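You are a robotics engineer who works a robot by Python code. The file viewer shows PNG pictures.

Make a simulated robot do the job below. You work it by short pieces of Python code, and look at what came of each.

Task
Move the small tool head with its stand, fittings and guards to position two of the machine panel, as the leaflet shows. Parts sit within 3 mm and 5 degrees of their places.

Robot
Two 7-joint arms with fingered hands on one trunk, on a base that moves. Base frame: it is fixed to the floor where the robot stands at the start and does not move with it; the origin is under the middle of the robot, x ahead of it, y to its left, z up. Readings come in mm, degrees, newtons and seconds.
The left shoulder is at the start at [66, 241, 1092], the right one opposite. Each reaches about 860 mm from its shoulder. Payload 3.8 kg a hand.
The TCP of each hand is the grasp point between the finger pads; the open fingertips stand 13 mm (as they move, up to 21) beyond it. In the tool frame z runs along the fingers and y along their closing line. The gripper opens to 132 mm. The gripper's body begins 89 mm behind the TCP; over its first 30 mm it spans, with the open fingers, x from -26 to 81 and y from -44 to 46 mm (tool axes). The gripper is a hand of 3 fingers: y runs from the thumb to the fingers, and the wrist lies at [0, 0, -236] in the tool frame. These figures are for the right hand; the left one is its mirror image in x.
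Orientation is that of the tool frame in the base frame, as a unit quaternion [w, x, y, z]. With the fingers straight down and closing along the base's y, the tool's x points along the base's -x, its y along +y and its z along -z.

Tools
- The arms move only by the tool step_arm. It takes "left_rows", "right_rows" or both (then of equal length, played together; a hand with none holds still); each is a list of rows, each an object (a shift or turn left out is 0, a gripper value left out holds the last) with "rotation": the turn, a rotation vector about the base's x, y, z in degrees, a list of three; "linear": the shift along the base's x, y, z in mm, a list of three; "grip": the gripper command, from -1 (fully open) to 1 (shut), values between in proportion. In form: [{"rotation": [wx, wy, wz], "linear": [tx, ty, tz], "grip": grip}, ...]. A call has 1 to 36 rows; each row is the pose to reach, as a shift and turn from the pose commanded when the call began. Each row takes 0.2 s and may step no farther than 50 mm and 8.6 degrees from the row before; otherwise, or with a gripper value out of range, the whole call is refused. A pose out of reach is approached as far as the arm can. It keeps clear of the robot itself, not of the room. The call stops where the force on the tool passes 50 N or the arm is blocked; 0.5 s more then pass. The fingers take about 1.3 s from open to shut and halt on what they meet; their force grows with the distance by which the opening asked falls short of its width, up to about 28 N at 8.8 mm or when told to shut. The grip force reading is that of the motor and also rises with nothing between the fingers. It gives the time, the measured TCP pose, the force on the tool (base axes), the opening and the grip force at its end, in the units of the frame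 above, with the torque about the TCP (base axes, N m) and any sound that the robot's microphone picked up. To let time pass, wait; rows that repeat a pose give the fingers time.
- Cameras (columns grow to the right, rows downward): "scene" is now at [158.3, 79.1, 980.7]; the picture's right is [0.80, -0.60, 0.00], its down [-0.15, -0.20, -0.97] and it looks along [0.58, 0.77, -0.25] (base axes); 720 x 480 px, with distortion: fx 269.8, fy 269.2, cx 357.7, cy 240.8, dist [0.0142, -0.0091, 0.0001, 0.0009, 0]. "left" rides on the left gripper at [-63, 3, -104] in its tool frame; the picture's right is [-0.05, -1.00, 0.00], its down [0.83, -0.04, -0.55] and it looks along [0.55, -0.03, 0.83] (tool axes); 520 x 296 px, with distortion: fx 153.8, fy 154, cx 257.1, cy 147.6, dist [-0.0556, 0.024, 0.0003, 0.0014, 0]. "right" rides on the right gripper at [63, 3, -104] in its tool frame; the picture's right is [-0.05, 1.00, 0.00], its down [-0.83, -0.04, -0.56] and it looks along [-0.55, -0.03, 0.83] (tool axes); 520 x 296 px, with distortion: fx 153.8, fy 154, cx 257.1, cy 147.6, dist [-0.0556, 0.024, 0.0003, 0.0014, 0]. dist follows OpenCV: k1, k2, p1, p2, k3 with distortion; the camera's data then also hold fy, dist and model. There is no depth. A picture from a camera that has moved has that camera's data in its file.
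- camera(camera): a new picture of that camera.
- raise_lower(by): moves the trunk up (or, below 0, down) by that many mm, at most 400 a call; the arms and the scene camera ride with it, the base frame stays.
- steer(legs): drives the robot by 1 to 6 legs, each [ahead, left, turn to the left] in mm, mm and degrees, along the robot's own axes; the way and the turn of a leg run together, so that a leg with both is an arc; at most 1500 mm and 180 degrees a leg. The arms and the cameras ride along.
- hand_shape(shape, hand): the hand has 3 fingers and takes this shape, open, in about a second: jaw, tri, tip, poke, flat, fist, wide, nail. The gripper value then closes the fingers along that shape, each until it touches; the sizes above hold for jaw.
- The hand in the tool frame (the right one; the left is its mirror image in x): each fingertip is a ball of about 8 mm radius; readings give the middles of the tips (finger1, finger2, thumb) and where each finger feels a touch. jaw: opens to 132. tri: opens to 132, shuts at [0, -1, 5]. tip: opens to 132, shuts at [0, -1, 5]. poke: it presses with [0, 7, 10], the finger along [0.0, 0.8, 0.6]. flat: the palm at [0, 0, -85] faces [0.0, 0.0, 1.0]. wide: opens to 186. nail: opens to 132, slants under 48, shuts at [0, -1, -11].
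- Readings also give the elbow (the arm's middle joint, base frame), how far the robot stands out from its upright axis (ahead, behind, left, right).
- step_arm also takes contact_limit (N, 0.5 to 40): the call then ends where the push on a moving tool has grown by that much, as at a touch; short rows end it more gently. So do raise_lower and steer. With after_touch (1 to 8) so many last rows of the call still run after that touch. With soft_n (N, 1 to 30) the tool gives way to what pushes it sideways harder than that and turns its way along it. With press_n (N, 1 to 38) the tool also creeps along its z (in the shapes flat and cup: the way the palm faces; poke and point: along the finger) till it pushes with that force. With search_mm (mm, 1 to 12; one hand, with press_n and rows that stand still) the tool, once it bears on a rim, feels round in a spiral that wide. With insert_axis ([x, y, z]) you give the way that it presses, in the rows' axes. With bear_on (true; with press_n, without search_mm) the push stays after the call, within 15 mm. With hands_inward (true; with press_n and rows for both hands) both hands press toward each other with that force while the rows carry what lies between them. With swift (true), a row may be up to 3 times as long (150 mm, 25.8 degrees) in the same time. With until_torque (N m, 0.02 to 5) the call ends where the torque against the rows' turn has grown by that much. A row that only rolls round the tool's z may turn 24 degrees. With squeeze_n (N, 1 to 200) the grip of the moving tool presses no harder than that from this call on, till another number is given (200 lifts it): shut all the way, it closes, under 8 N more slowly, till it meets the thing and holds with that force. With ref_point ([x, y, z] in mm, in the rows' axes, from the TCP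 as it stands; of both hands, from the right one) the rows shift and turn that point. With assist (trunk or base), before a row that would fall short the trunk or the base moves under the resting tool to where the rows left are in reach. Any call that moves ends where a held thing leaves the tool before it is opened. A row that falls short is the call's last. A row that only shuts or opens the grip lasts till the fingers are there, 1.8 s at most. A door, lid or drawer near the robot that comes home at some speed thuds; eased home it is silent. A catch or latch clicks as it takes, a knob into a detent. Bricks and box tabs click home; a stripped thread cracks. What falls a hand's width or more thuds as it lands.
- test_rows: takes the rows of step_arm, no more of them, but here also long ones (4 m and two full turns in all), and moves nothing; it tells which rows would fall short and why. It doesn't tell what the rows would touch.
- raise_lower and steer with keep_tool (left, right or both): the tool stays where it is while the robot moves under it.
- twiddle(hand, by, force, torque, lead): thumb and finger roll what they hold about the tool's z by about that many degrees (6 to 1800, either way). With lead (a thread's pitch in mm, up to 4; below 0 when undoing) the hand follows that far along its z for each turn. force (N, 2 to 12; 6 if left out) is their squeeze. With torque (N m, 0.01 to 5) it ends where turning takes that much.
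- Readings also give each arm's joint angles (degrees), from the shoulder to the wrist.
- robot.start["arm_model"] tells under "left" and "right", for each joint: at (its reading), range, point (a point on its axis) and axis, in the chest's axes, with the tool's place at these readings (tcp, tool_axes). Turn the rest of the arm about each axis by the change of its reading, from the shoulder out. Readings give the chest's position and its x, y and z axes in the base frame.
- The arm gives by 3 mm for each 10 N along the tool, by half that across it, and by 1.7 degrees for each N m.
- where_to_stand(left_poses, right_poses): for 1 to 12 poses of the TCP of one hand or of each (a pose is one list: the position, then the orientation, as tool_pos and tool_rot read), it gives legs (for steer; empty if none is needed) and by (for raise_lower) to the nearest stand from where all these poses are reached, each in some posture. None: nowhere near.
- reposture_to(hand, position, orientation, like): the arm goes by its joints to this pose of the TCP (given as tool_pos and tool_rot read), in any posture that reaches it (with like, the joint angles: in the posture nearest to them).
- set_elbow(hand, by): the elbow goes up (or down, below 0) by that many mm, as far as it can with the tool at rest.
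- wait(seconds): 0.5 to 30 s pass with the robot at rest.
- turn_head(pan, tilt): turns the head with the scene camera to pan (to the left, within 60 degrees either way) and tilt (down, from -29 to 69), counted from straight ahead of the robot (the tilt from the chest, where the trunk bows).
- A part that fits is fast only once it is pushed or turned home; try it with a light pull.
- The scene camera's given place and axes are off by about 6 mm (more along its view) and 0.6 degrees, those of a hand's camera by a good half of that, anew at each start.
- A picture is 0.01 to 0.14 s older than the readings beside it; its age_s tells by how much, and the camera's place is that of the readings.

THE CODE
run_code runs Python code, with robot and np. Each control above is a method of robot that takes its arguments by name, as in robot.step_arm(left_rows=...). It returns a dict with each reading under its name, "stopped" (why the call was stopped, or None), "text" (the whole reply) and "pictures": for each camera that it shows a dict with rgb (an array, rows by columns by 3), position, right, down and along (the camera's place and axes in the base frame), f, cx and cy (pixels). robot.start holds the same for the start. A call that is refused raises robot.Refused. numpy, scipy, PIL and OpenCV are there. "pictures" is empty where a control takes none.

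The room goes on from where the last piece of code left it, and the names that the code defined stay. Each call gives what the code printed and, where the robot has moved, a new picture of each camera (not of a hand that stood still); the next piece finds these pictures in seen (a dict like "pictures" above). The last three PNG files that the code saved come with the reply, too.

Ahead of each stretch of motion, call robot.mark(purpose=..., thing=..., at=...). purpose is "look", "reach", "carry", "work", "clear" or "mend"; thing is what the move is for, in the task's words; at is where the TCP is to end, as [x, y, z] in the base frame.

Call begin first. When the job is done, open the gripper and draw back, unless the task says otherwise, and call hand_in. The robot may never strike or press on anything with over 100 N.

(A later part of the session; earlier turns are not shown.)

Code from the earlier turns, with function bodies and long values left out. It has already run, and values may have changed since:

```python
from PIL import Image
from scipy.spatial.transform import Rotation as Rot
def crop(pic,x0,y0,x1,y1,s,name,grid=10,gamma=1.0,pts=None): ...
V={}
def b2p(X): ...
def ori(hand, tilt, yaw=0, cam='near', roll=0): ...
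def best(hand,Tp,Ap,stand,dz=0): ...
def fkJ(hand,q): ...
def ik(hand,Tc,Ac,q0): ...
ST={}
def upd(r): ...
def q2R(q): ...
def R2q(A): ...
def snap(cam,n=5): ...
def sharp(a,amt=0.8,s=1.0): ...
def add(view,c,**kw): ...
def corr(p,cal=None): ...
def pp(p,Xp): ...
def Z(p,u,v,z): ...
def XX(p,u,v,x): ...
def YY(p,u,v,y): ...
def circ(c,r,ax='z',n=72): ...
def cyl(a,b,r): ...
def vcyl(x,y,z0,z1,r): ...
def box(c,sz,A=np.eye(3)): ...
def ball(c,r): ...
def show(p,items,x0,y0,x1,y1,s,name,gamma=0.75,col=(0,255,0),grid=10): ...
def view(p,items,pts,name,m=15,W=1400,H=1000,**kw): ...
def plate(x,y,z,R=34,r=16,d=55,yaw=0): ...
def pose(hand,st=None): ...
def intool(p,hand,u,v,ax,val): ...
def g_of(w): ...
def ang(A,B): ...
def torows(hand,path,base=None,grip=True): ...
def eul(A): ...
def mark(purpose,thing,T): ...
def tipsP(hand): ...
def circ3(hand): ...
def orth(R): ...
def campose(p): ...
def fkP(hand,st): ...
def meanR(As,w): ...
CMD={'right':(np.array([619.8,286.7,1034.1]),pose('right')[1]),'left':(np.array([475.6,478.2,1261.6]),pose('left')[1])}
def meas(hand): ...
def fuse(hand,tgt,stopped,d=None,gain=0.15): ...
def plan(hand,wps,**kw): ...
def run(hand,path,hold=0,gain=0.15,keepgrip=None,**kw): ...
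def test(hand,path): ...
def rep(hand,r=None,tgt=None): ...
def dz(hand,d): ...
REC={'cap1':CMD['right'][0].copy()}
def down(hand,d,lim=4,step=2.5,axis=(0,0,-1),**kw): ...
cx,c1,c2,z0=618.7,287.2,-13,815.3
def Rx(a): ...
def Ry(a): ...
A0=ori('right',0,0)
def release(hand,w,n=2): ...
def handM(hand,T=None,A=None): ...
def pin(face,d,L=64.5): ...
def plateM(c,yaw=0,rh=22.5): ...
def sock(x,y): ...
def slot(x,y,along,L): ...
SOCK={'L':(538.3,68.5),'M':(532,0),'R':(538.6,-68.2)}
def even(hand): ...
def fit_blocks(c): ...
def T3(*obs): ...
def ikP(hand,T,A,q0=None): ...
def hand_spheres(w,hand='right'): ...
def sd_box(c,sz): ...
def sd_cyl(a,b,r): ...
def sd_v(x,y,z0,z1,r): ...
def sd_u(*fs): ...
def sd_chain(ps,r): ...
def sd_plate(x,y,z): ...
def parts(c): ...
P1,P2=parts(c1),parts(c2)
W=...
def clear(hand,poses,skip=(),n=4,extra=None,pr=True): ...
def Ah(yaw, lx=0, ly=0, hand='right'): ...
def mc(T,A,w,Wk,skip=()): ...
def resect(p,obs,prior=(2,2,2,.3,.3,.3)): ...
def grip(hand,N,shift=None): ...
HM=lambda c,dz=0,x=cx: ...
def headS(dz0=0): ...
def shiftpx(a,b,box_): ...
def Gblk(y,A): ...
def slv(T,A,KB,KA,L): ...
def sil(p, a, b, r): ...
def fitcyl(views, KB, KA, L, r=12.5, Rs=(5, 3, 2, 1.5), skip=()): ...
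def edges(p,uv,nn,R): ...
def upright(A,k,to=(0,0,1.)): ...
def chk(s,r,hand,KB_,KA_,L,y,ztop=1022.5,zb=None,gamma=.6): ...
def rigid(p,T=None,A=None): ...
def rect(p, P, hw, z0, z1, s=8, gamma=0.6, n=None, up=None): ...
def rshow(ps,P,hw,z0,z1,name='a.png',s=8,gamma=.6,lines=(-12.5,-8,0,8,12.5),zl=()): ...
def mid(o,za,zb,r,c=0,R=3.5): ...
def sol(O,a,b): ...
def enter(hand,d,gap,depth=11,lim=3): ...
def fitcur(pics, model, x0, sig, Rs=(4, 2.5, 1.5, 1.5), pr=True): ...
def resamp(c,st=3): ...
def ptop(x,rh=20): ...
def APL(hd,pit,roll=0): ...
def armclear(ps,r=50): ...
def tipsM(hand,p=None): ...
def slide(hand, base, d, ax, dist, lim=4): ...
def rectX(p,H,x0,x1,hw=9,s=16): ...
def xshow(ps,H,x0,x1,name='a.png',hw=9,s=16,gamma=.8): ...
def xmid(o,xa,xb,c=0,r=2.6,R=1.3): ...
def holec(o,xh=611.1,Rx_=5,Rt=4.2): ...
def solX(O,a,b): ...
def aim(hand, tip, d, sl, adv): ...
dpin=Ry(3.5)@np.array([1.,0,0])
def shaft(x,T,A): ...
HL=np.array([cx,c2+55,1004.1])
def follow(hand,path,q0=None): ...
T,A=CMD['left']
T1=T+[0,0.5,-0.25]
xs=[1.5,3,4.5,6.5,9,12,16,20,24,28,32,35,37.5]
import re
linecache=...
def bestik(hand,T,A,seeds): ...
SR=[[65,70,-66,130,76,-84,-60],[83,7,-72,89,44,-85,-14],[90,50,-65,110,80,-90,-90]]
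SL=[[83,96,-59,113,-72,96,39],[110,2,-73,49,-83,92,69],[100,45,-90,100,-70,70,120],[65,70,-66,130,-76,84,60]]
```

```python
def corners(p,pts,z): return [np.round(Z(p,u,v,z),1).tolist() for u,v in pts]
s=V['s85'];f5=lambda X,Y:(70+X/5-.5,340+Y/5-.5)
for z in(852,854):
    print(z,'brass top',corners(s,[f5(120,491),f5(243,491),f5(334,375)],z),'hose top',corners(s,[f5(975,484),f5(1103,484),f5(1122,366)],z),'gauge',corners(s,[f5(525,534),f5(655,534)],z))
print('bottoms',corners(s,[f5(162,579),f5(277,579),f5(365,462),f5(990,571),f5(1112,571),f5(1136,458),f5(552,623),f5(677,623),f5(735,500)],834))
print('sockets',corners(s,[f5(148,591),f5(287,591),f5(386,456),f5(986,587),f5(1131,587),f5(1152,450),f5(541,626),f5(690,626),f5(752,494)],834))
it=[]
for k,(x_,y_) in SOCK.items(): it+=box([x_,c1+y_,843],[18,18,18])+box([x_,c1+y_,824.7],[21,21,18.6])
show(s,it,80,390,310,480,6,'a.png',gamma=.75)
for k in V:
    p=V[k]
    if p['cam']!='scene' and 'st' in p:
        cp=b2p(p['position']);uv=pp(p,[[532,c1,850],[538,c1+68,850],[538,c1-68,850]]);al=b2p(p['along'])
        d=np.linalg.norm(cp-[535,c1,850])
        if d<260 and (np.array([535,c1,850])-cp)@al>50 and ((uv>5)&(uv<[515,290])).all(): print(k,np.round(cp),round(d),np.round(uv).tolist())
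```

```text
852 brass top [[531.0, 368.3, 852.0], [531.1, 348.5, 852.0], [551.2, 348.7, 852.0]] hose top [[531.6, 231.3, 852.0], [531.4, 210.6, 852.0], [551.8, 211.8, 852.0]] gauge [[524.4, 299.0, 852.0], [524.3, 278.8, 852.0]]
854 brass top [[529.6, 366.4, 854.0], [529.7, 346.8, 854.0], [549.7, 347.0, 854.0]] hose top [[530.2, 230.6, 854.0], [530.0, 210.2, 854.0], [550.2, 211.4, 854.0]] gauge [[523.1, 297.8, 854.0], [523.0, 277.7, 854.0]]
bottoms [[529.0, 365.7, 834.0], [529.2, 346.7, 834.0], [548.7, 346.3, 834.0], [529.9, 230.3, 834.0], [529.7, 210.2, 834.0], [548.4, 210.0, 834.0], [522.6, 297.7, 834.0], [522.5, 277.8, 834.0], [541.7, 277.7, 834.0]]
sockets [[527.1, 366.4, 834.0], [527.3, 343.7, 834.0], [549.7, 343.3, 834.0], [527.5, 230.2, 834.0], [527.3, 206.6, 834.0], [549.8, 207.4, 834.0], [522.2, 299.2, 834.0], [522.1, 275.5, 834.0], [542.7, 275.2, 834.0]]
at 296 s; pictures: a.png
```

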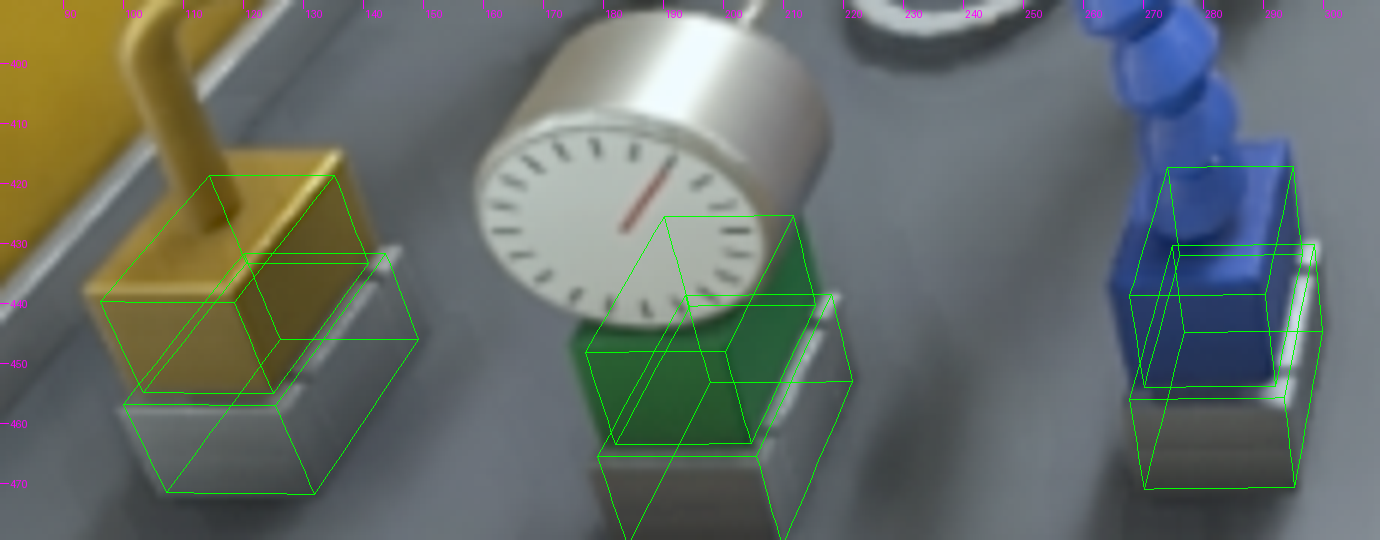

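```python
W['cap']=P2['cap']
BLK={'brass':np.array([539.3,68.9,845.]),'gauge':np.array([532.6,.4,845.]),'hose':np.array([539.6,-67.2,845.])}
def gpose(nm,c,A): return BLK[nm]+[0,c,0]-A@[0,0,4.7]
def Ax(hand,yaw,lx,ly): 
    A=ori(hand,0,yaw);sg=1 if hand=='right' else -1
    return A@Rot.from_rotvec(np.radians([0,-lx*sg,0])).as_matrix()@Rot.from_rotvec(np.radians([ly,0,0])).as_matrix()
def cl2(hand,poses,Wd):
    best=(1e9,'')
    for T,A,w in poses:
        S,nm=hand_spheres(w,hand);p=T+S[:,:3]@A.T
        for k,f in Wd.items():
            dd=f(p)-S[:,3];i=dd.argmin()
            if dd[i]<best[0]: best=(round(float(dd[i]),1),k+'/'+nm[i])
    return best
Wfix={k:f for k,f in W.items() if k not in('brass','gauge','hose','sock1','sock2','table','holder','leaflet')}
def pipe(nm,c):
    if nm=='brass': return sd_chain([[539,c+68.8,856],[539,c+68,889],[550,c+54,894],[565.4,c+32,870.5]],3.5)
    if nm=='hose': return sd_chain([[539.6,c-67.2,861],[540,c-66,874],[546,c-59,888],[555,c-46,895],[562,c-35,884],[567.4,c-28.4,868]],7)
    return sd_u(sd_cyl([523.5,c,874],[541,c,874],18),sd_cyl([541,c,874],[572,c,874],1.5))
for nm in BLK:
    res=[]
    for hand,seeds in(('right',SR),('left',SL)):
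        for yaw in(0,90,180,-90):
            for lx in(-30,-15,0,15,30):
                for ly in(-8,0,8):
                    A=Ax(hand,yaw,lx,ly);T1=gpose(nm,c1,A);T2=gpose(nm,c2,A)
                    own=cl2(hand,[(T1,A,18)],{'own':pipe(nm,c1)})
                    a=cl2(hand,[(T1,A,29),(T2,A,28)],Wfix)
                    if own[0]<1 or a[0]<0: continue
                    oth={o:(cl2(hand,[(T1,A,29)],{o:P1[o]})[0]) for o in BLK if o!=nm}
                    b1=bestik(hand,T1,A,seeds[:3]);b2=bestik(hand,T2,A,seeds[:3]) if b1 else None
                    if b1 and b2: res.append((min(own[0],a[0],*oth.values()),hand,yaw,lx,ly,own,a,oth,b1[1],b2[1]))
    print(nm)
    for r_ in sorted(res,key=lambda r:-r[0])[:14]: print('  ',r_)
```

```text
brass
   (5.7, 'left', -90, 15, -8, (9.2, 'own/finger0'), (5.7, 'grey/thumb1'), {'gauge': 35.9, 'hose': 82.3}, 31, 47)
   (5.7, 'left', -90, 30, -8, (7.8, 'own/finger0'), (5.7, 'guardL/thumb2'), {'gauge': 37.8, 'hose': 83.9}, 35, 48)
   (4.7, 'right', -90, 15, 0, (8.3, 'own/thumb0'), (4.7, 'guardF/thumb1'), {'gauge': 41.5, 'hose': 70.7}, 1, 34)
   (4.7, 'left', 90, -15, 0, (8.3, 'own/thumb0'), (4.7, 'guardF/thumb1'), {'gauge': 41.5, 'hose': 70.7}, 24, 47)
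   (2.1, 'right', 90, -15, 0, (8.8, 'own/thumb0'), (2.1, 'guardF/finger1'), {'gauge': 36.3, 'hose': 82.8}, 1, 35)
   (2.1, 'left', -90, 15, 0, (8.8, 'own/thumb0'), (2.1, 'guardF/finger1'), {'gauge': 36.3, 'hose': 82.8}, 24, 47)
   (0.8, 'left', -90, 30, 0, (8.8, 'own/thumb0'), (0.8, 'guardF/finger1'), {'gauge': 37.3, 'hose': 84.8}, 27, 40)
   (-10.1, 'right', 180, -30, 8, (7.5, 'own/thumb0'), (1.6, 'guardL/thumb1'), {'gauge': -10.1, 'hose': 40.4}, 21, 7)
gauge
   (3.2, 'right', 0, 30, 0, (3.2, 'own/finger0'), (5.8, 'guardF/finger1'), {'brass': 11.3, 'hose': 14.7}, 28, 3)
   (3.2, 'left', 180, -30, 0, (3.2, 'own/finger0'), (5.8, 'guardF/finger1'), {'brass': 11.3, 'hose': 14.7}, 6, 21)
   (2.6, 'right', 180, -30, 0, (2.6, 'own/finger0'), (5.8, 'guardF/finger1'), {'brass': 15.5, 'hose': 7.0}, 26, 4)
   (2.1, 'right', 0, 15, 0, (3.6, 'own/thumb0'), (15.7, 'guardF/finger1'), {'brass': 2.1, 'hose': 6.8}, 32, 12)
   (1.6, 'right', 0, 15, -8, (2.6, 'own/finger0'), (15.9, 'guardF/finger1'), {'brass': 7.0, 'hose': 1.6}, 35, 11)
   (1.4, 'right', 180, -30, 8, (1.4, 'own/thumb0'), (5.5, 'guardF/finger1'), {'brass': 20.7, 'hose': 1.6}, 32, 3)
   (1.1, 'right', 0, 30, -8, (1.1, 'own/finger0'), (6.1, 'guardF/finger1'), {'brass': 14.6, 'hose': 8.7}, 34, 3)
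   (1.1, 'left', 180, -30, -8, (1.1, 'own/finger0'), (6.1, 'guardF/finger1'), {'brass': 14.6, 'hose': 8.7}, 10, 15)
hose
   (6.0, 'right', 90, 30, -8, (6.0, 'own/finger0'), (6.7, 'guardF/finger1'), {'brass': 90.3, 'gauge': 36.2}, 43, 22)
   (5.0, 'right', -90, -15, 0, (7.9, 'own/thumb0'), (5.0, 'guardF/thumb1'), {'brass': 77.0, 'gauge': 40.3}, 35, 27)
   (4.4, 'right', 90, 15, -8, (7.9, 'own/finger0'), (4.4, 'grey/thumb1'), {'brass': 88.7, 'gauge': 34.2}, 44, 33)
   (2.4, 'right', 90, 15, 0, (7.9, 'own/thumb0'), (2.4, 'guardF/finger1'), {'brass': 89.1, 'gauge': 34.7}, 41, 26)
   (1.0, 'right', -90, -15, 8, (6.0, 'own/thumb0'), (1.0, 'grey/finger1'), {'brass': 76.7, 'gauge': 40.7}, 36, 34)
   (0.7, 'right', 90, 30, 0, (7.5, 'own/finger0'), (0.7, 'guardF/finger1'), {'brass': 91.1, 'gauge': 35.7}, 36, 25)
   (-11.5, 'right', 0, 30, 8, (6.1, 'own/finger0'), (2.7, 'guardR/thumb1'), {'brass': 44.5, 'gauge': -11.5}, 32, 4)
   (-11.5, 'left', 180, -30, 8, (6.1, 'own/finger0'), (2.7, 'guardR/thumb1'), {'brass': 44.5, 'gauge': -11.5}, 11, 16)
at 296 s; pictures: none, as the robot has not moved
```

```python
def ev(nm,hand,yaw,lx,ly,dzb,w=28,bias=0,others=()):
    A=Ax(hand,yaw,lx,ly);T1=gpose(nm,c1,A)+[0,0,dzb];T2=gpose(nm,c2,A)+[0,0,dzb];b=np.array([bias,0,0])
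    W1=dict(Wfix);W2=dict(Wfix)
    for o,where in others: (W1 if where==1 else W2)[o]=(P1 if where==1 else P2)[o]
    own=cl2(hand,[(T1,A,18)],{'own':pipe(nm,c1)})
    a=cl2(hand,[(T1+b,A,w)],W1);a1=cl2(hand,[(T1+[0,0,z],A,18) for z in(0,20,40)],W1);a2=cl2(hand,[(T2,A,27),(T2+[0,0,12],A,18),(T2+[0,0,24],A,18)],W2)
    print(nm,hand,lx,ly,dzb,own,a,a1,a2)
for lx in(15,22,28):
    for ly in(0,-4):
        ev('brass','left',-90,lx,ly,1.5,bias=1,others=(('gauge',1),('gauge',2)))
for lx in(15,22,28):
    for ly in(0,-4):
        ev('hose','right',90,lx,ly,1.5,bias=1,others=(('gauge',1),))
for lx in(10,15,20):
    for dzb in(0,-1.5): ev('gauge','right',0,lx,0,dzb,others=(('hose',2),))
```

```text
brass left 15 0 1.5 (8.1, 'own/thumb0') (3.7, 'guardF/finger1') (5.6, 'guardF/finger1') (10.4, 'grey/thumb1')
brass left 15 -4 1.5 (8.6, 'own/thumb0') (6.5, 'guardF/finger1') (8.1, 'guardF/finger1') (7.4, 'grey/thumb1')
brass left 22 0 1.5 (8.1, 'own/thumb0') (3.3, 'guardF/finger1') (4.4, 'guardF/finger1') (14.2, 'grey/thumb1')
brass left 22 -4 1.5 (8.6, 'own/thumb0') (5.8, 'guardF/finger1') (7.6, 'guardF/finger1') (11.2, 'grey/thumb1')
brass left 28 0 1.5 (8.1, 'own/thumb0') (2.7, 'guardF/finger1') (3.9, 'guardF/finger1') (12.5, 'guardR/cam')
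brass left 28 -4 1.5 (8.2, 'own/finger0') (5.5, 'guardF/finger1') (7.3, 'guardF/finger1') (12.4, 'guardR/cam')
hose right 15 0 1.5 (7.1, 'own/thumb0') (4.0, 'guardF/finger1') (5.8, 'guardF/finger1') (9.0, 'grey/thumb1')
hose right 15 -4 1.5 (7.8, 'own/thumb0') (6.8, 'guardF/finger1') (8.4, 'guardF/finger1') (6.0, 'grey/thumb1')
hose right 22 0 1.5 (7.1, 'own/thumb0') (3.3, 'guardF/finger1') (4.4, 'guardF/finger1') (12.7, 'grey/thumb1')
hose right 22 -4 1.5 (7.1, 'own/finger0') (5.9, 'guardF/finger1') (7.8, 'guardF/finger1') (9.7, 'grey/thumb1')
hose right 28 0 1.5 (7.1, 'own/finger0') (2.7, 'guardF/finger1') (3.9, 'guardF/finger1') (15.7, 'panel/nail')
hose right 28 -4 1.5 (6.4, 'own/finger0') (5.8, 'guardF/finger1') (7.2, 'guardF/finger1') (13.1, 'grey/thumb1')
gauge right 10 0 0 (3.6, 'own/thumb0') (16.9, 'panel/nail') (16.9, 'panel/nail') (3.6, 'hose/thumb1')
gauge right 10 0 -1.5 (4.4, 'own/thumb0') (15.4, 'panel/nail') (15.4, 'panel/nail') (3.3, 'hose/thumb1')
gauge right 15 0 0 (3.6, 'own/thumb0') (15.7, 'guardF/finger1') (15.6, 'guardF/finger1') (7.0, 'hose/thumb1')
gauge right 15 0 -1.5 (4.4, 'own/thumb0') (14.6, 'panel/nail') (14.6, 'panel/nail') (6.8, 'hose/thumb1')
gauge right 20 0 0 (3.7, 'own/thumb0') (12.8, 'guardF/finger1') (12.8, 'guardF/finger1') (9.8, 'hose/thumb1')
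gauge right 20 0 -1.5 (4.5, 'own/thumb0') (12.1, 'guardF/finger1') (12.1, 'guardF/finger1') (9.7, 'hose/thumb1')
at 296 s; pictures: none, as the robot has not moved
```

```python
W.pop('cap');T,A=CMD['left']
AB=Ax('left',-90,24,-2);GB=gpose('brass',c1,AB)+[0,0,1.2];print(GB)
pL=plan('left',[(T-A[:,2]*28+[-9,0,0],A,24,14),((535,200,1010),meanR([A,AB],[.55,.45]),None,60),(GB-AB[:,2]*100+[0,-14,0],AB,29,35),(GB-AB[:,2]*22+[1,0,0],AB,29)],w0=24,v=40,acc=9)
for i in range(0,len(pL),2): clear('left',pL[i:i+2])
test('left',pL+[(GB,AB,29)])
```

```text
[539.464 358.01  850.491]
  clear: pinL 4.4 (finger0), post2L 6.6 (finger0), orange 12.8 (finger0), head 14.6 (finger0)
  clear: pinL 19.1 (nail), post2L 19.7 (finger0), orange 32.3 (finger0), head 40.2 (finger0)
  clear: post1R 36.4 (thumb1), pinL 37.8 (nail), orange 51.6 (nail), post2L 51.9 (finger0)
  clear: post1R 26.9 (thumb1), post1L 88.4 (thumb2), pinL 88.5 (nail), hose 93.1 (nail)
  clear: post1R 35.2 (thumb1), post1L 47.2 (thumb2), hose 70.6 (nail), gauge 88.8 (nail)
  clear: post1L 13.5 (thumb1), post1R 58.5 (thumb0), gauge 67.3 (nail), hose 68.9 (nail)
  clear: post1L 10.3 (thumb1), brass 43.9 (nail), gauge 66.0 (nail), guardL 66.9 (finger0)
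  clear: guardL 23.7 (finger0), brass 31.0 (finger0), post1L 32.0 (thumb1), guardF 50.2 (nail)
  clear: brass 8.1 (finger0), guardL 13.5 (finger0), guardF 23.1 (finger0), post1L 31.2 (thumb1)
  clear: brass 8.1 (finger0), guardF 11.8 (finger0), guardL 13.1 (thumb1), sock1 23.0 (finger0)
21 rows: every row is in reach
at 296 s; pictures: scene
```

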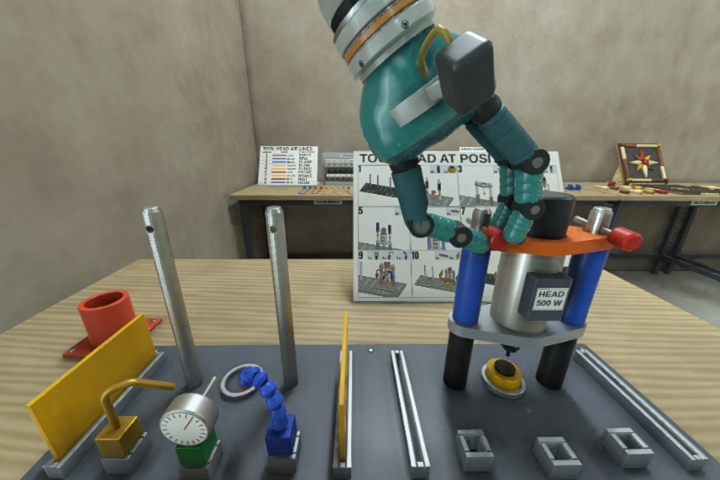

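```python
pL=plan('left',[(T-A[:,2]*28+[-9,0,0],A,24,14),((528,200,1010),meanR([A,AB],[.55,.45]),None,60),(GB-AB[:,2]*100+[-10,-14,0],AB,29,35),(GB-AB[:,2]*24+[1,0,0],AB,29)],w0=24,v=40,acc=9)
clear('left',pL[4:])
mark('clear','pin',pL[2][0])
release('left',24)
mark('reach','brass fitting',GB)
r=run('left',pL)
V['l90']=rigid(snap('left',8));V['s90']=snap('scene',8)
it=pin([581,c2+55,1002.1],dpin)
u,v=pp(V['s90'],HL)[0].astype(int);show(V['s90'],it,u-30,v-35,u+50,v+35,10,'c.png',gamma=.8)
it=box(BLK['brass']+[0,c1,-.5],[20,20,20])+tipsM('left')
show(V['l90'],it,200,85,320,185,9,'b.png',gamma=.7)
u,v=pp(V['s90'],GB)[0].astype(int);show(V['s90'],it,u-60,v-65,u+60,v+40,8,'a.png',gamma=.8)
```

```text
clear: brass 8.2 (finger0), guardF 13.0 (finger0), guardL 13.3 (thumb1), post1L 18.7 (thumb1)
t=297.3 left p=[590.2, 47.7, 1009.2] F=[0.4, -0.8, 0.0] M=[-0.01, 0.0, 0.01] w=25.2 gf=0.1
   q [122.7, 37.5, -110.3, 101.6, -48.8, 25.2, 153.5] tips [[-11.7, 19.8, 5.4], [12.3, 20.1, 5.1], [-0.7, -21.0, 3.7]]
   > left_mean force: [0.14, 0.09, 0.13]
t=301.8 left p=[541.4, 368.4, 874.7] F=[0.3, 0.3, -0.1] M=[-0.03, 0.0, -0.02] w=29.9 gf=0.1
   q [93.6, 79.4, -108.1, 118.2, -69.9, 40.3, 41.3] tips [[-12.0, 22.2, 4.6], [11.7, 22.0, 5.1], [0.3, -24.0, 3.9]]
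   meas [540.209 367.971 873.466] dev [-1.092  0.205  1.064] rot [0.044 0.055 0.104] cmd [541.138 367.797 872.562]
at 302 s; pictures: scene, left, c.png, b.png, a.png
```

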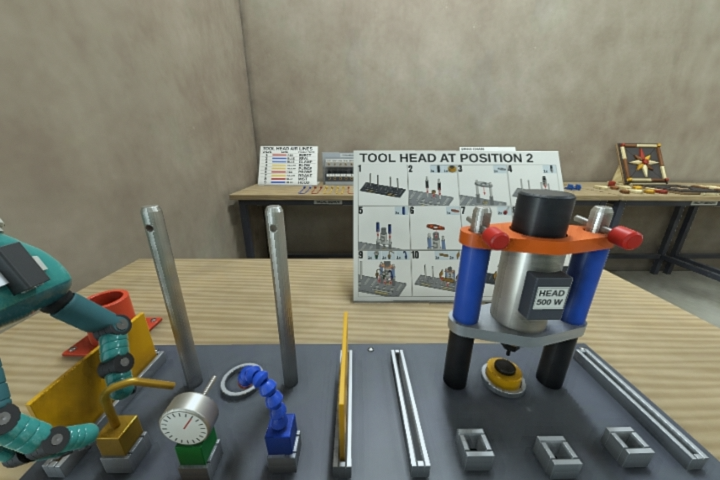

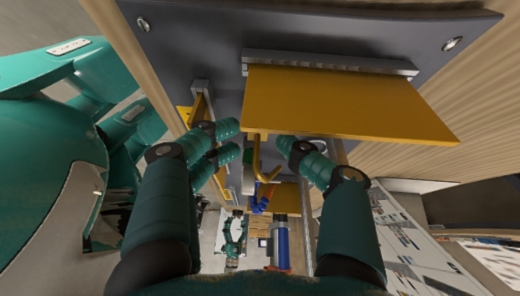

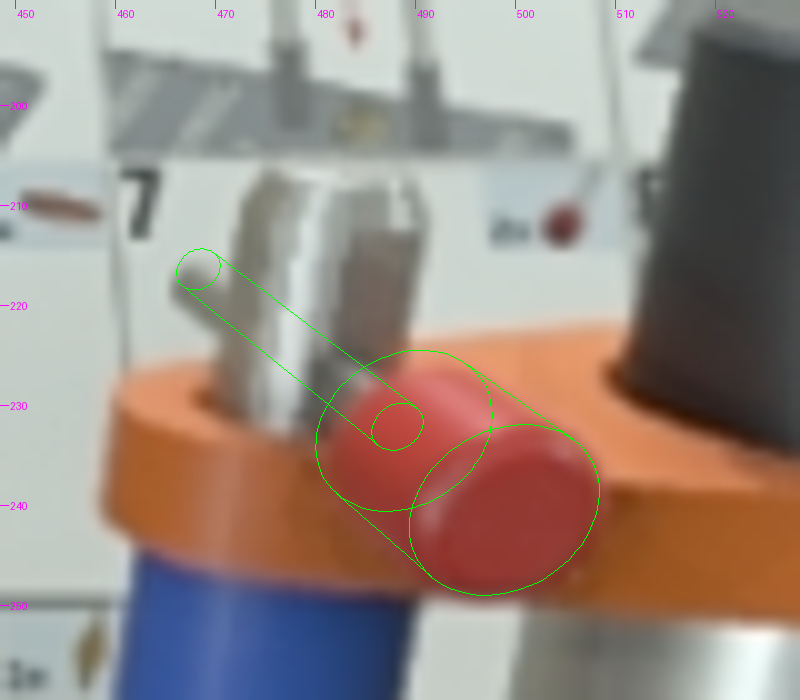

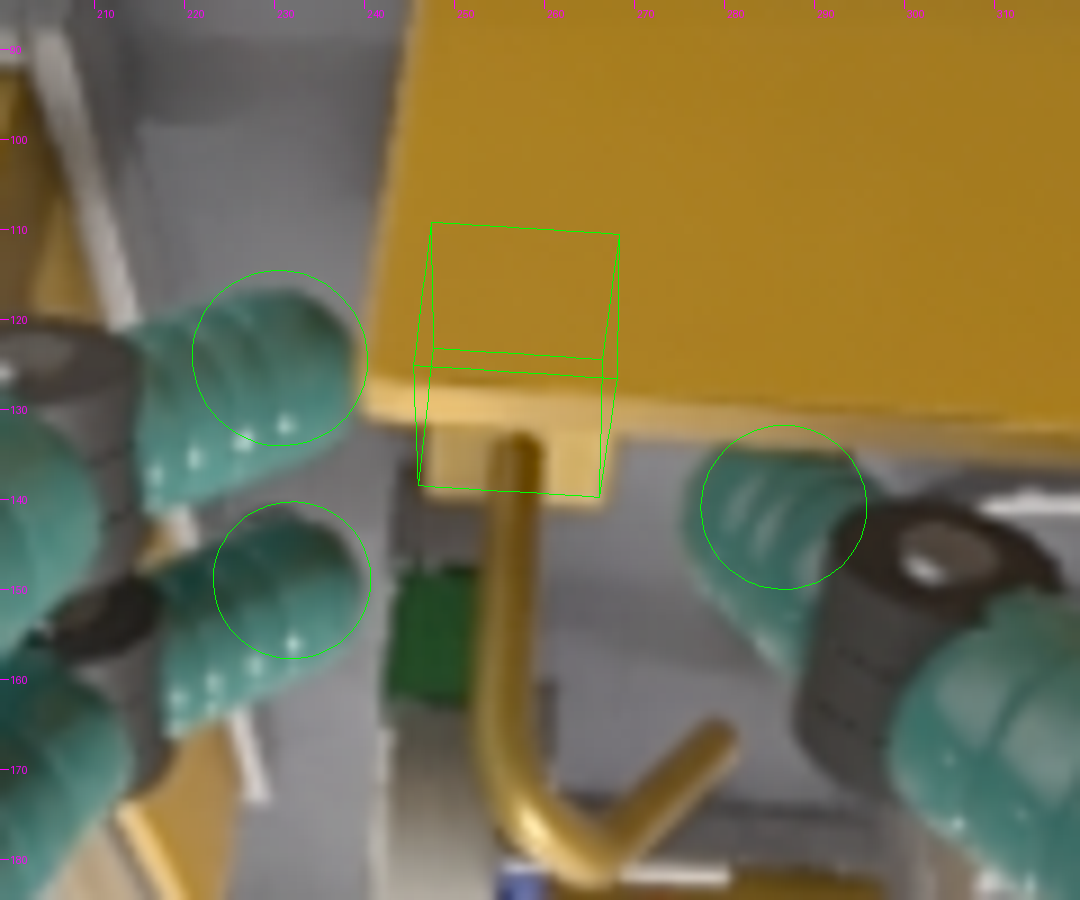

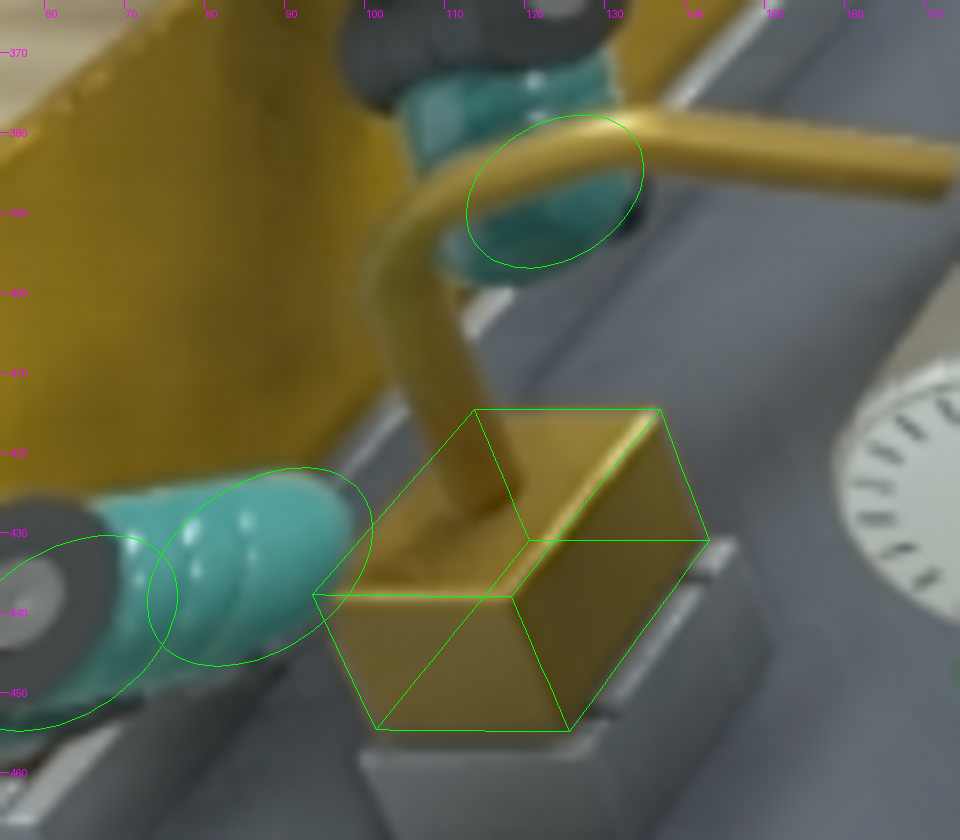

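```python
G=GB+[1.2,-.6,-.3]
r=run('left',plan('left',[(G,AB,29)],v=9),contact_limit=2)
V['l91']=rigid(snap('left',8));V['s91']=snap('scene',8)
it=box(BLK['brass']+[0,c1,-.5],[20,20,20])+tipsM('left')
show(V['l91'],it,200,85,320,185,9,'b.png',gamma=.7)
u,v=pp(V['s91'],GB)[0].astype(int);show(V['s91'],it,u-60,v-55,u+60,v+45,8,'a.png',gamma=.8)
```

```text
t=303.2 left p=[541.2, 358.3, 851.9] F=[0.2, -0.8, -0.3] M=[0.02, -0.04, -0.01] w=29.9 gf=0.2
   q [91.5, 76.0, -108.9, 117.0, -72.8, 37.3, 43.5] tips [[-12.0, 22.2, 4.6], [11.7, 22.0, 5.1], [0.3, -24.0, 3.9]]
   meas [540.137 357.925 850.638] dev [-0.527  0.514  0.447] rot [0.1   0.099 0.155] cmd [540.585 357.488 850.258]
at 303 s; pictures: scene, left, b.png, a.png
```

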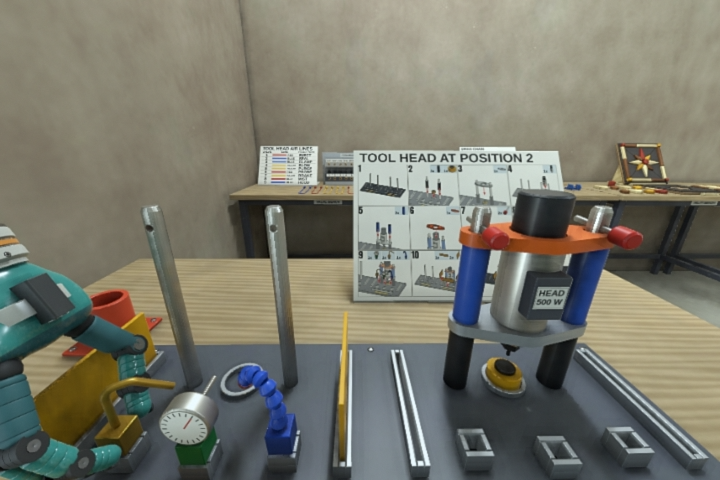

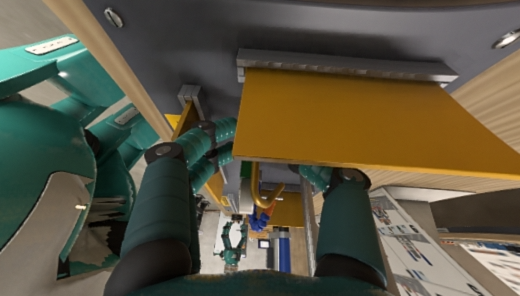

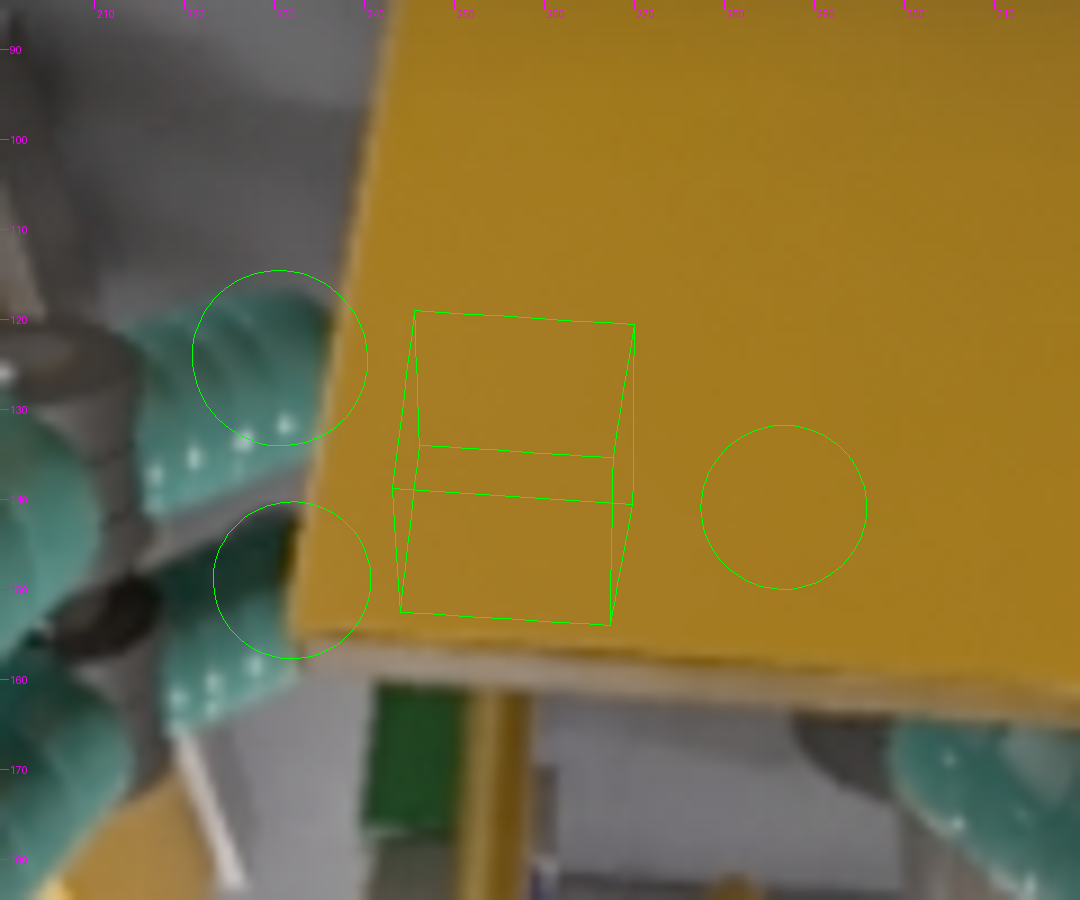

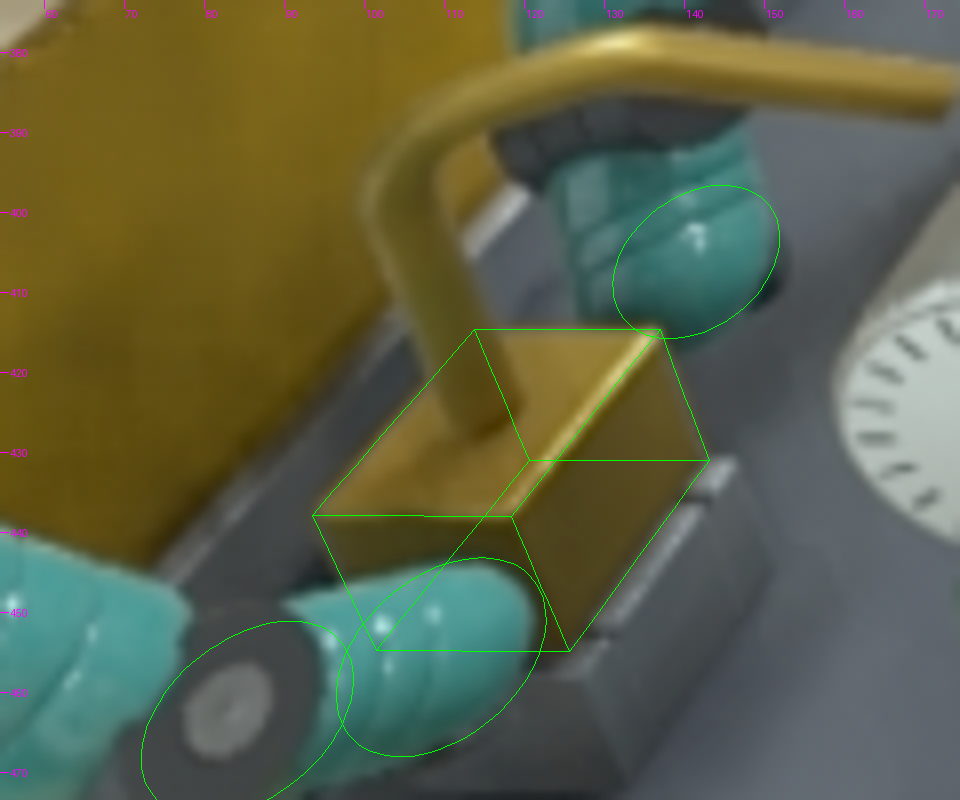

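```python
r=grip('left',14,shift=[-1.0,-.3,0])
V['s92']=snap('scene',8)
it=box(BLK['brass']+[0,c1,-.5],[20,20,20])+tipsM('left')
u,v=pp(V['s92'],GB)[0].astype(int);show(V['s92'],it,u-60,v-55,u+60,v+45,8,'a.png',gamma=.8)
T,A=CMD['left']
print([np.round(T+A@np.array(t)-BLK['brass']-[0,c1,-.5],1) for t in ST['left_touch'] if not isinstance(t,str) and t is not None])
```

```text
t=304.8 left p=[541.2, 355.7, 850.5] F=[-0.1, -0.3, 0.9] M=[0.01, -0.0, 0.01] w=16.7 gf=14.2
   q [91.6, 76.0, -109.0, 117.2, -73.2, 37.1, 44.0] tips [[-12.1, 14.9, 4.6], [11.9, 14.6, 4.8], [0.1, -17.3, 3.6]]
   > left_mean force: [-0.23, -0.02, 0.35]
   > left_touch: [[-10.2, 8.6, 5.3], [10.8, 9.6, 4.7], [-0.3, -10.9, 3.8]]
[array([-8.5,  8.4, -3. ]), array([ -9.5, -10.6,   6.2]), array([11. , -0.3,  1.8])]
at 305 s; pictures: scene, left, a.png
```

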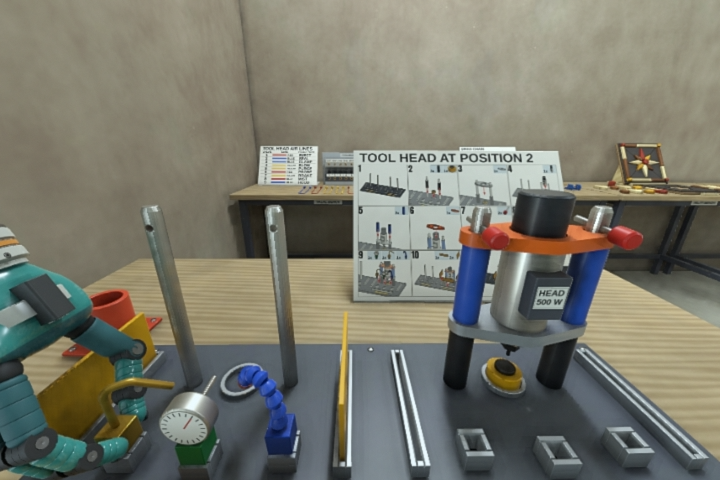

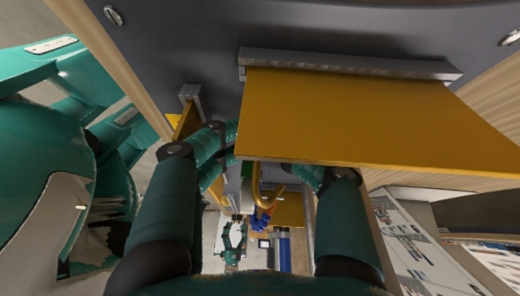

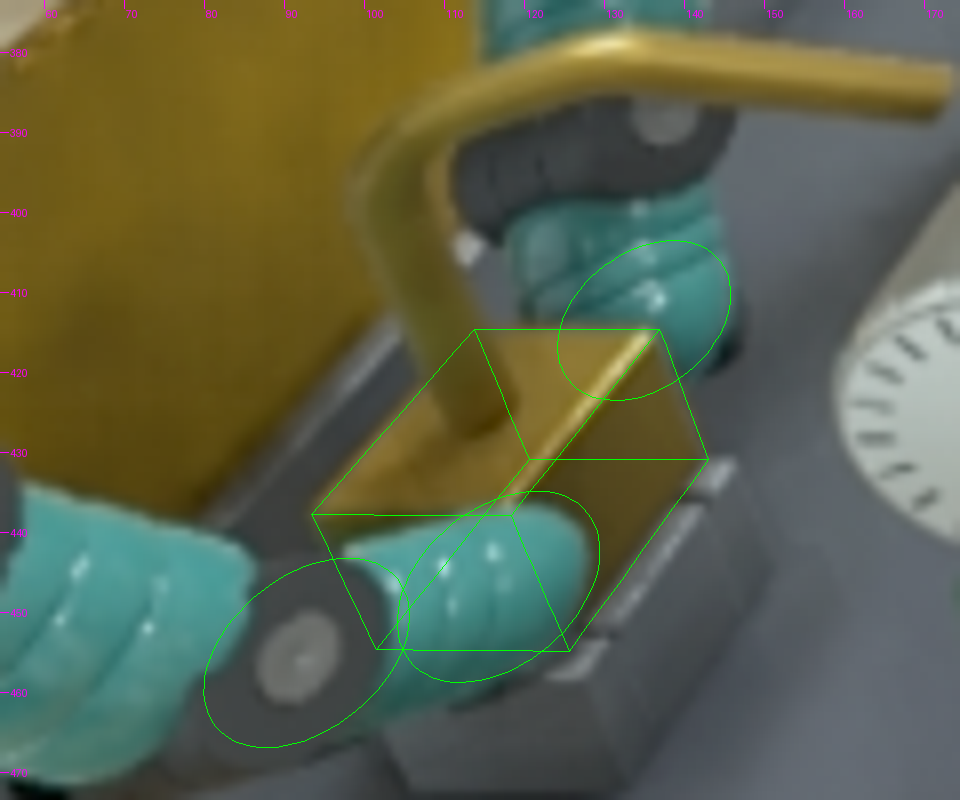

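```python
REC['brass1']=CMD['left'];T,A=CMD['left'];BC=A.T@(BLK['brass']+[0,c1,-.5]-T);print(BC)
mark('carry','brass fitting',(530,455,950))
r=run('left',[(T+[0,0,z],A,0) for z in(2,6,11,16,21,26)],contact_limit=8)
V['s93']=snap('scene',8)
it=box(BLK['brass']+[0,c1,25.5],[20,20,20])
u,v=pp(V['s93'],GB)[0].astype(int);show(V['s93'],it,u-60,v-55,u+60,v+45,8,'a.png',gamma=.8)
if not r['stopped']:
    W.pop('brass')
    pL=plan('left',[(T+[-3,0,100],A,None,30),((530,455,952),A)],v=34,acc=10)
    held=np.array([(*(BC+A.T@[0,0,-z]),8) for z in(0,12,22)])
    clear('left',[(p[0],p[1],18) for p in pL],extra=held)
    r=run('left',pL)
    V['l94']=rigid(snap('left',8));T,A=CMD['left']
    show(V['l94'],box(T+A@BC,[20,20,20])+tipsM('left'),200,85,320,185,9,'b.png',gamma=.7)
```

```text
[-1.347  0.085  5.709]
t=306.5 left p=[538.5, 357.6, 878.4] F=[-0.4, -0.4, -1.0] M=[0.02, -0.01, 0.0] w=16.7 gf=13.5
   q [94.0, 78.5, -107.4, 119.0, -71.1, 40.4, 44.0] tips [[-12.1, 14.9, 4.6], [11.9, 14.6, 4.8], [0.1, -17.3, 3.6]]
   > left_touch: [[-11.1, 8.7, 5.4], [10.4, 10.0, 4.1], [-0.8, -11.1, 4.3]]
   meas [538.635 357.662 877.467] dev [-0.95   0.475  1.208] rot [0.027 0.044 0.149] cmd [539.442 357.259 876.439]
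  clear: sock1 13.6 (held), guardF 20.4 (finger0), post1L 22.3 (thumb1), guardL 26.4 (held)
t=308.7 left p=[531.7, 455.8, 953.2] F=[-0.2, 0.1, -0.6] M=[-0.04, -0.02, -0.03] w=16.7 gf=14.4
   q [97.3, 97.0, -103.0, 117.4, -58.1, 56.6, 25.0] tips [[-12.1, 14.9, 4.6], [11.9, 14.6, 4.8], [0.1, -17.3, 3.6]]
   > left_touch: [[-10.8, 9.3, 5.1], [10.0, 10.6, 3.3], [0.8, -11.6, 3.7]]
   meas [531.176 455.699 952.783] dev [1.176 0.699 0.783] rot [ 0.002 -0.074  0.164] cmd [530.176 455.105 952.117]
at 309 s; pictures: scene, left, a.png, b.png
```

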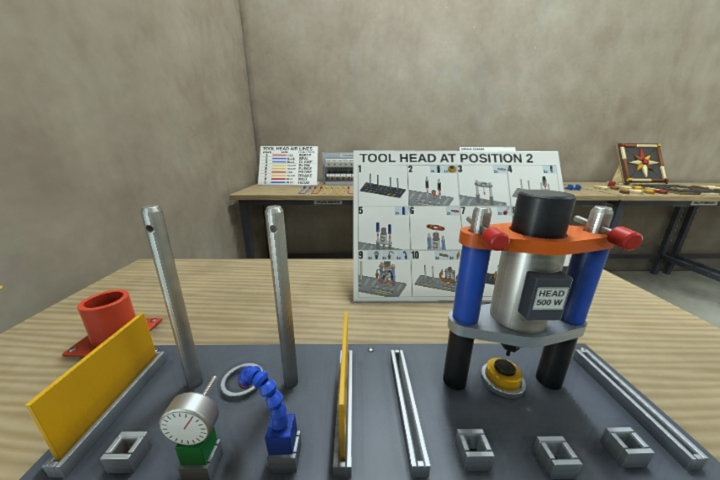

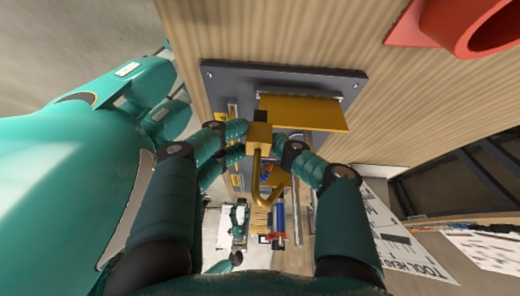

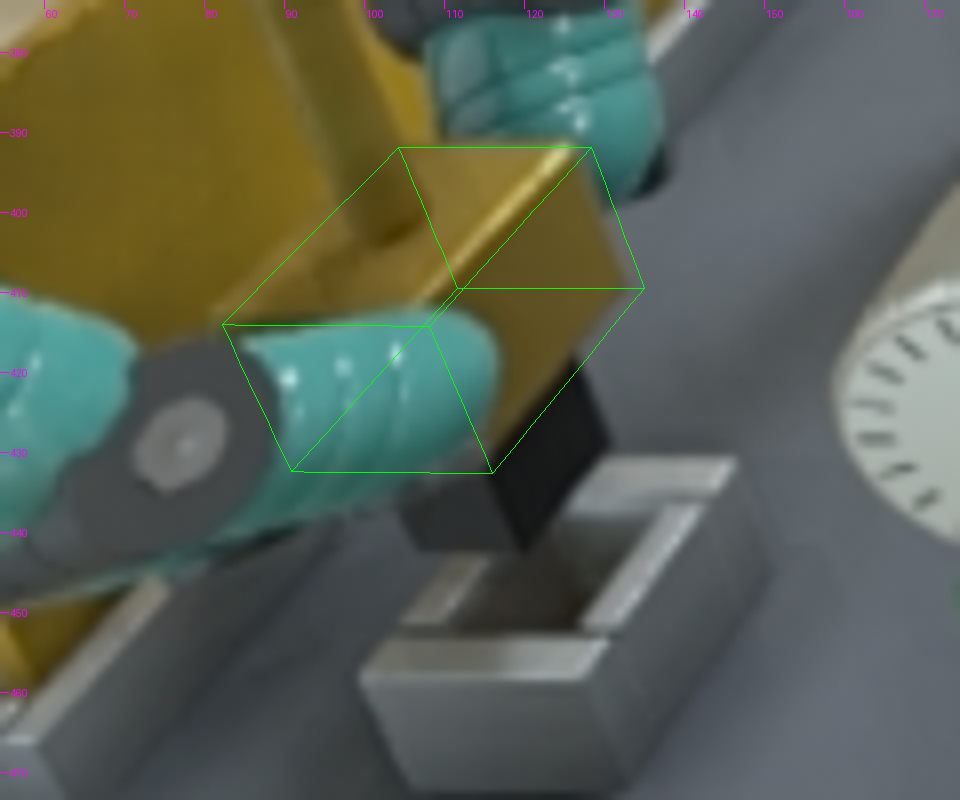

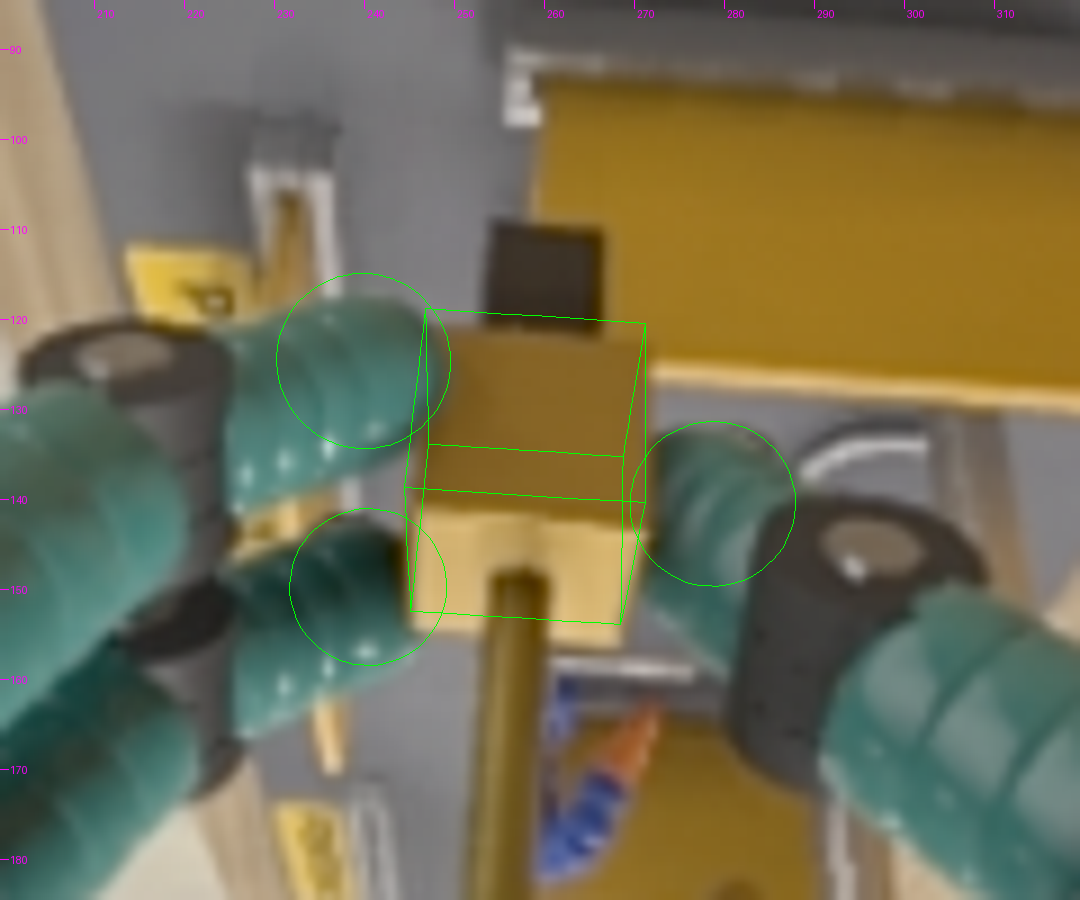

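```python
for k in ['r0','r1','r2','r4','r5','r7','r8']:
    p=V[k];T_,A_=pose('right',p['st']);print(k,p['st']['time'],np.round(T_,1),np.round(np.degrees(Rot.from_matrix(A_@A0.T).as_rotvec()),1),p['st']['right_grip_width'])
ims=[np.array(Image.fromarray(V[k]['rgb'][60:200,190:330]).resize((490,490),Image.BICUBIC)) for k in ['r1','r2','r4','r5','r7','r85']]
Image.fromarray(np.concatenate([np.concatenate(ims[:3],1),np.concatenate(ims[3:],1)],0)).save('a.png')
print([k for k in V if k[0]=='s'][:12])
```

```text
r0 0.0 [360.6 -88.6 986.5] [ -0.   -0.1 -24.2] 132.1
r1 2.1 [ 361.1  -87.9 1067.5] [ -0.2   0.  -24.2] 132.1
r2 4.9 [ 537.   227.8 1067.6] [-0.3 -0.2 -0.3] 132.1
r4 10.1 [ 616.4  289.  1078.9] [ 0.   0.1 89.9] 77.7
r5 12.9 [ 620.5  287.2 1034.2] [ 0.   0.1 89.7] 47.7
r7 20.7 [ 467.5 -355.2  814.8] [ 0.  0. 45.] 47.6
r8 26.2 [ 575.5  217.1 1027.8] [35.  -3.2  1.3] 30.1
['s0', 's1', 's2', 's3', 's4', 's5', 's6', 's8', 's9', 's10', 's11', 's14']
at 309 s; pictures: a.png
```

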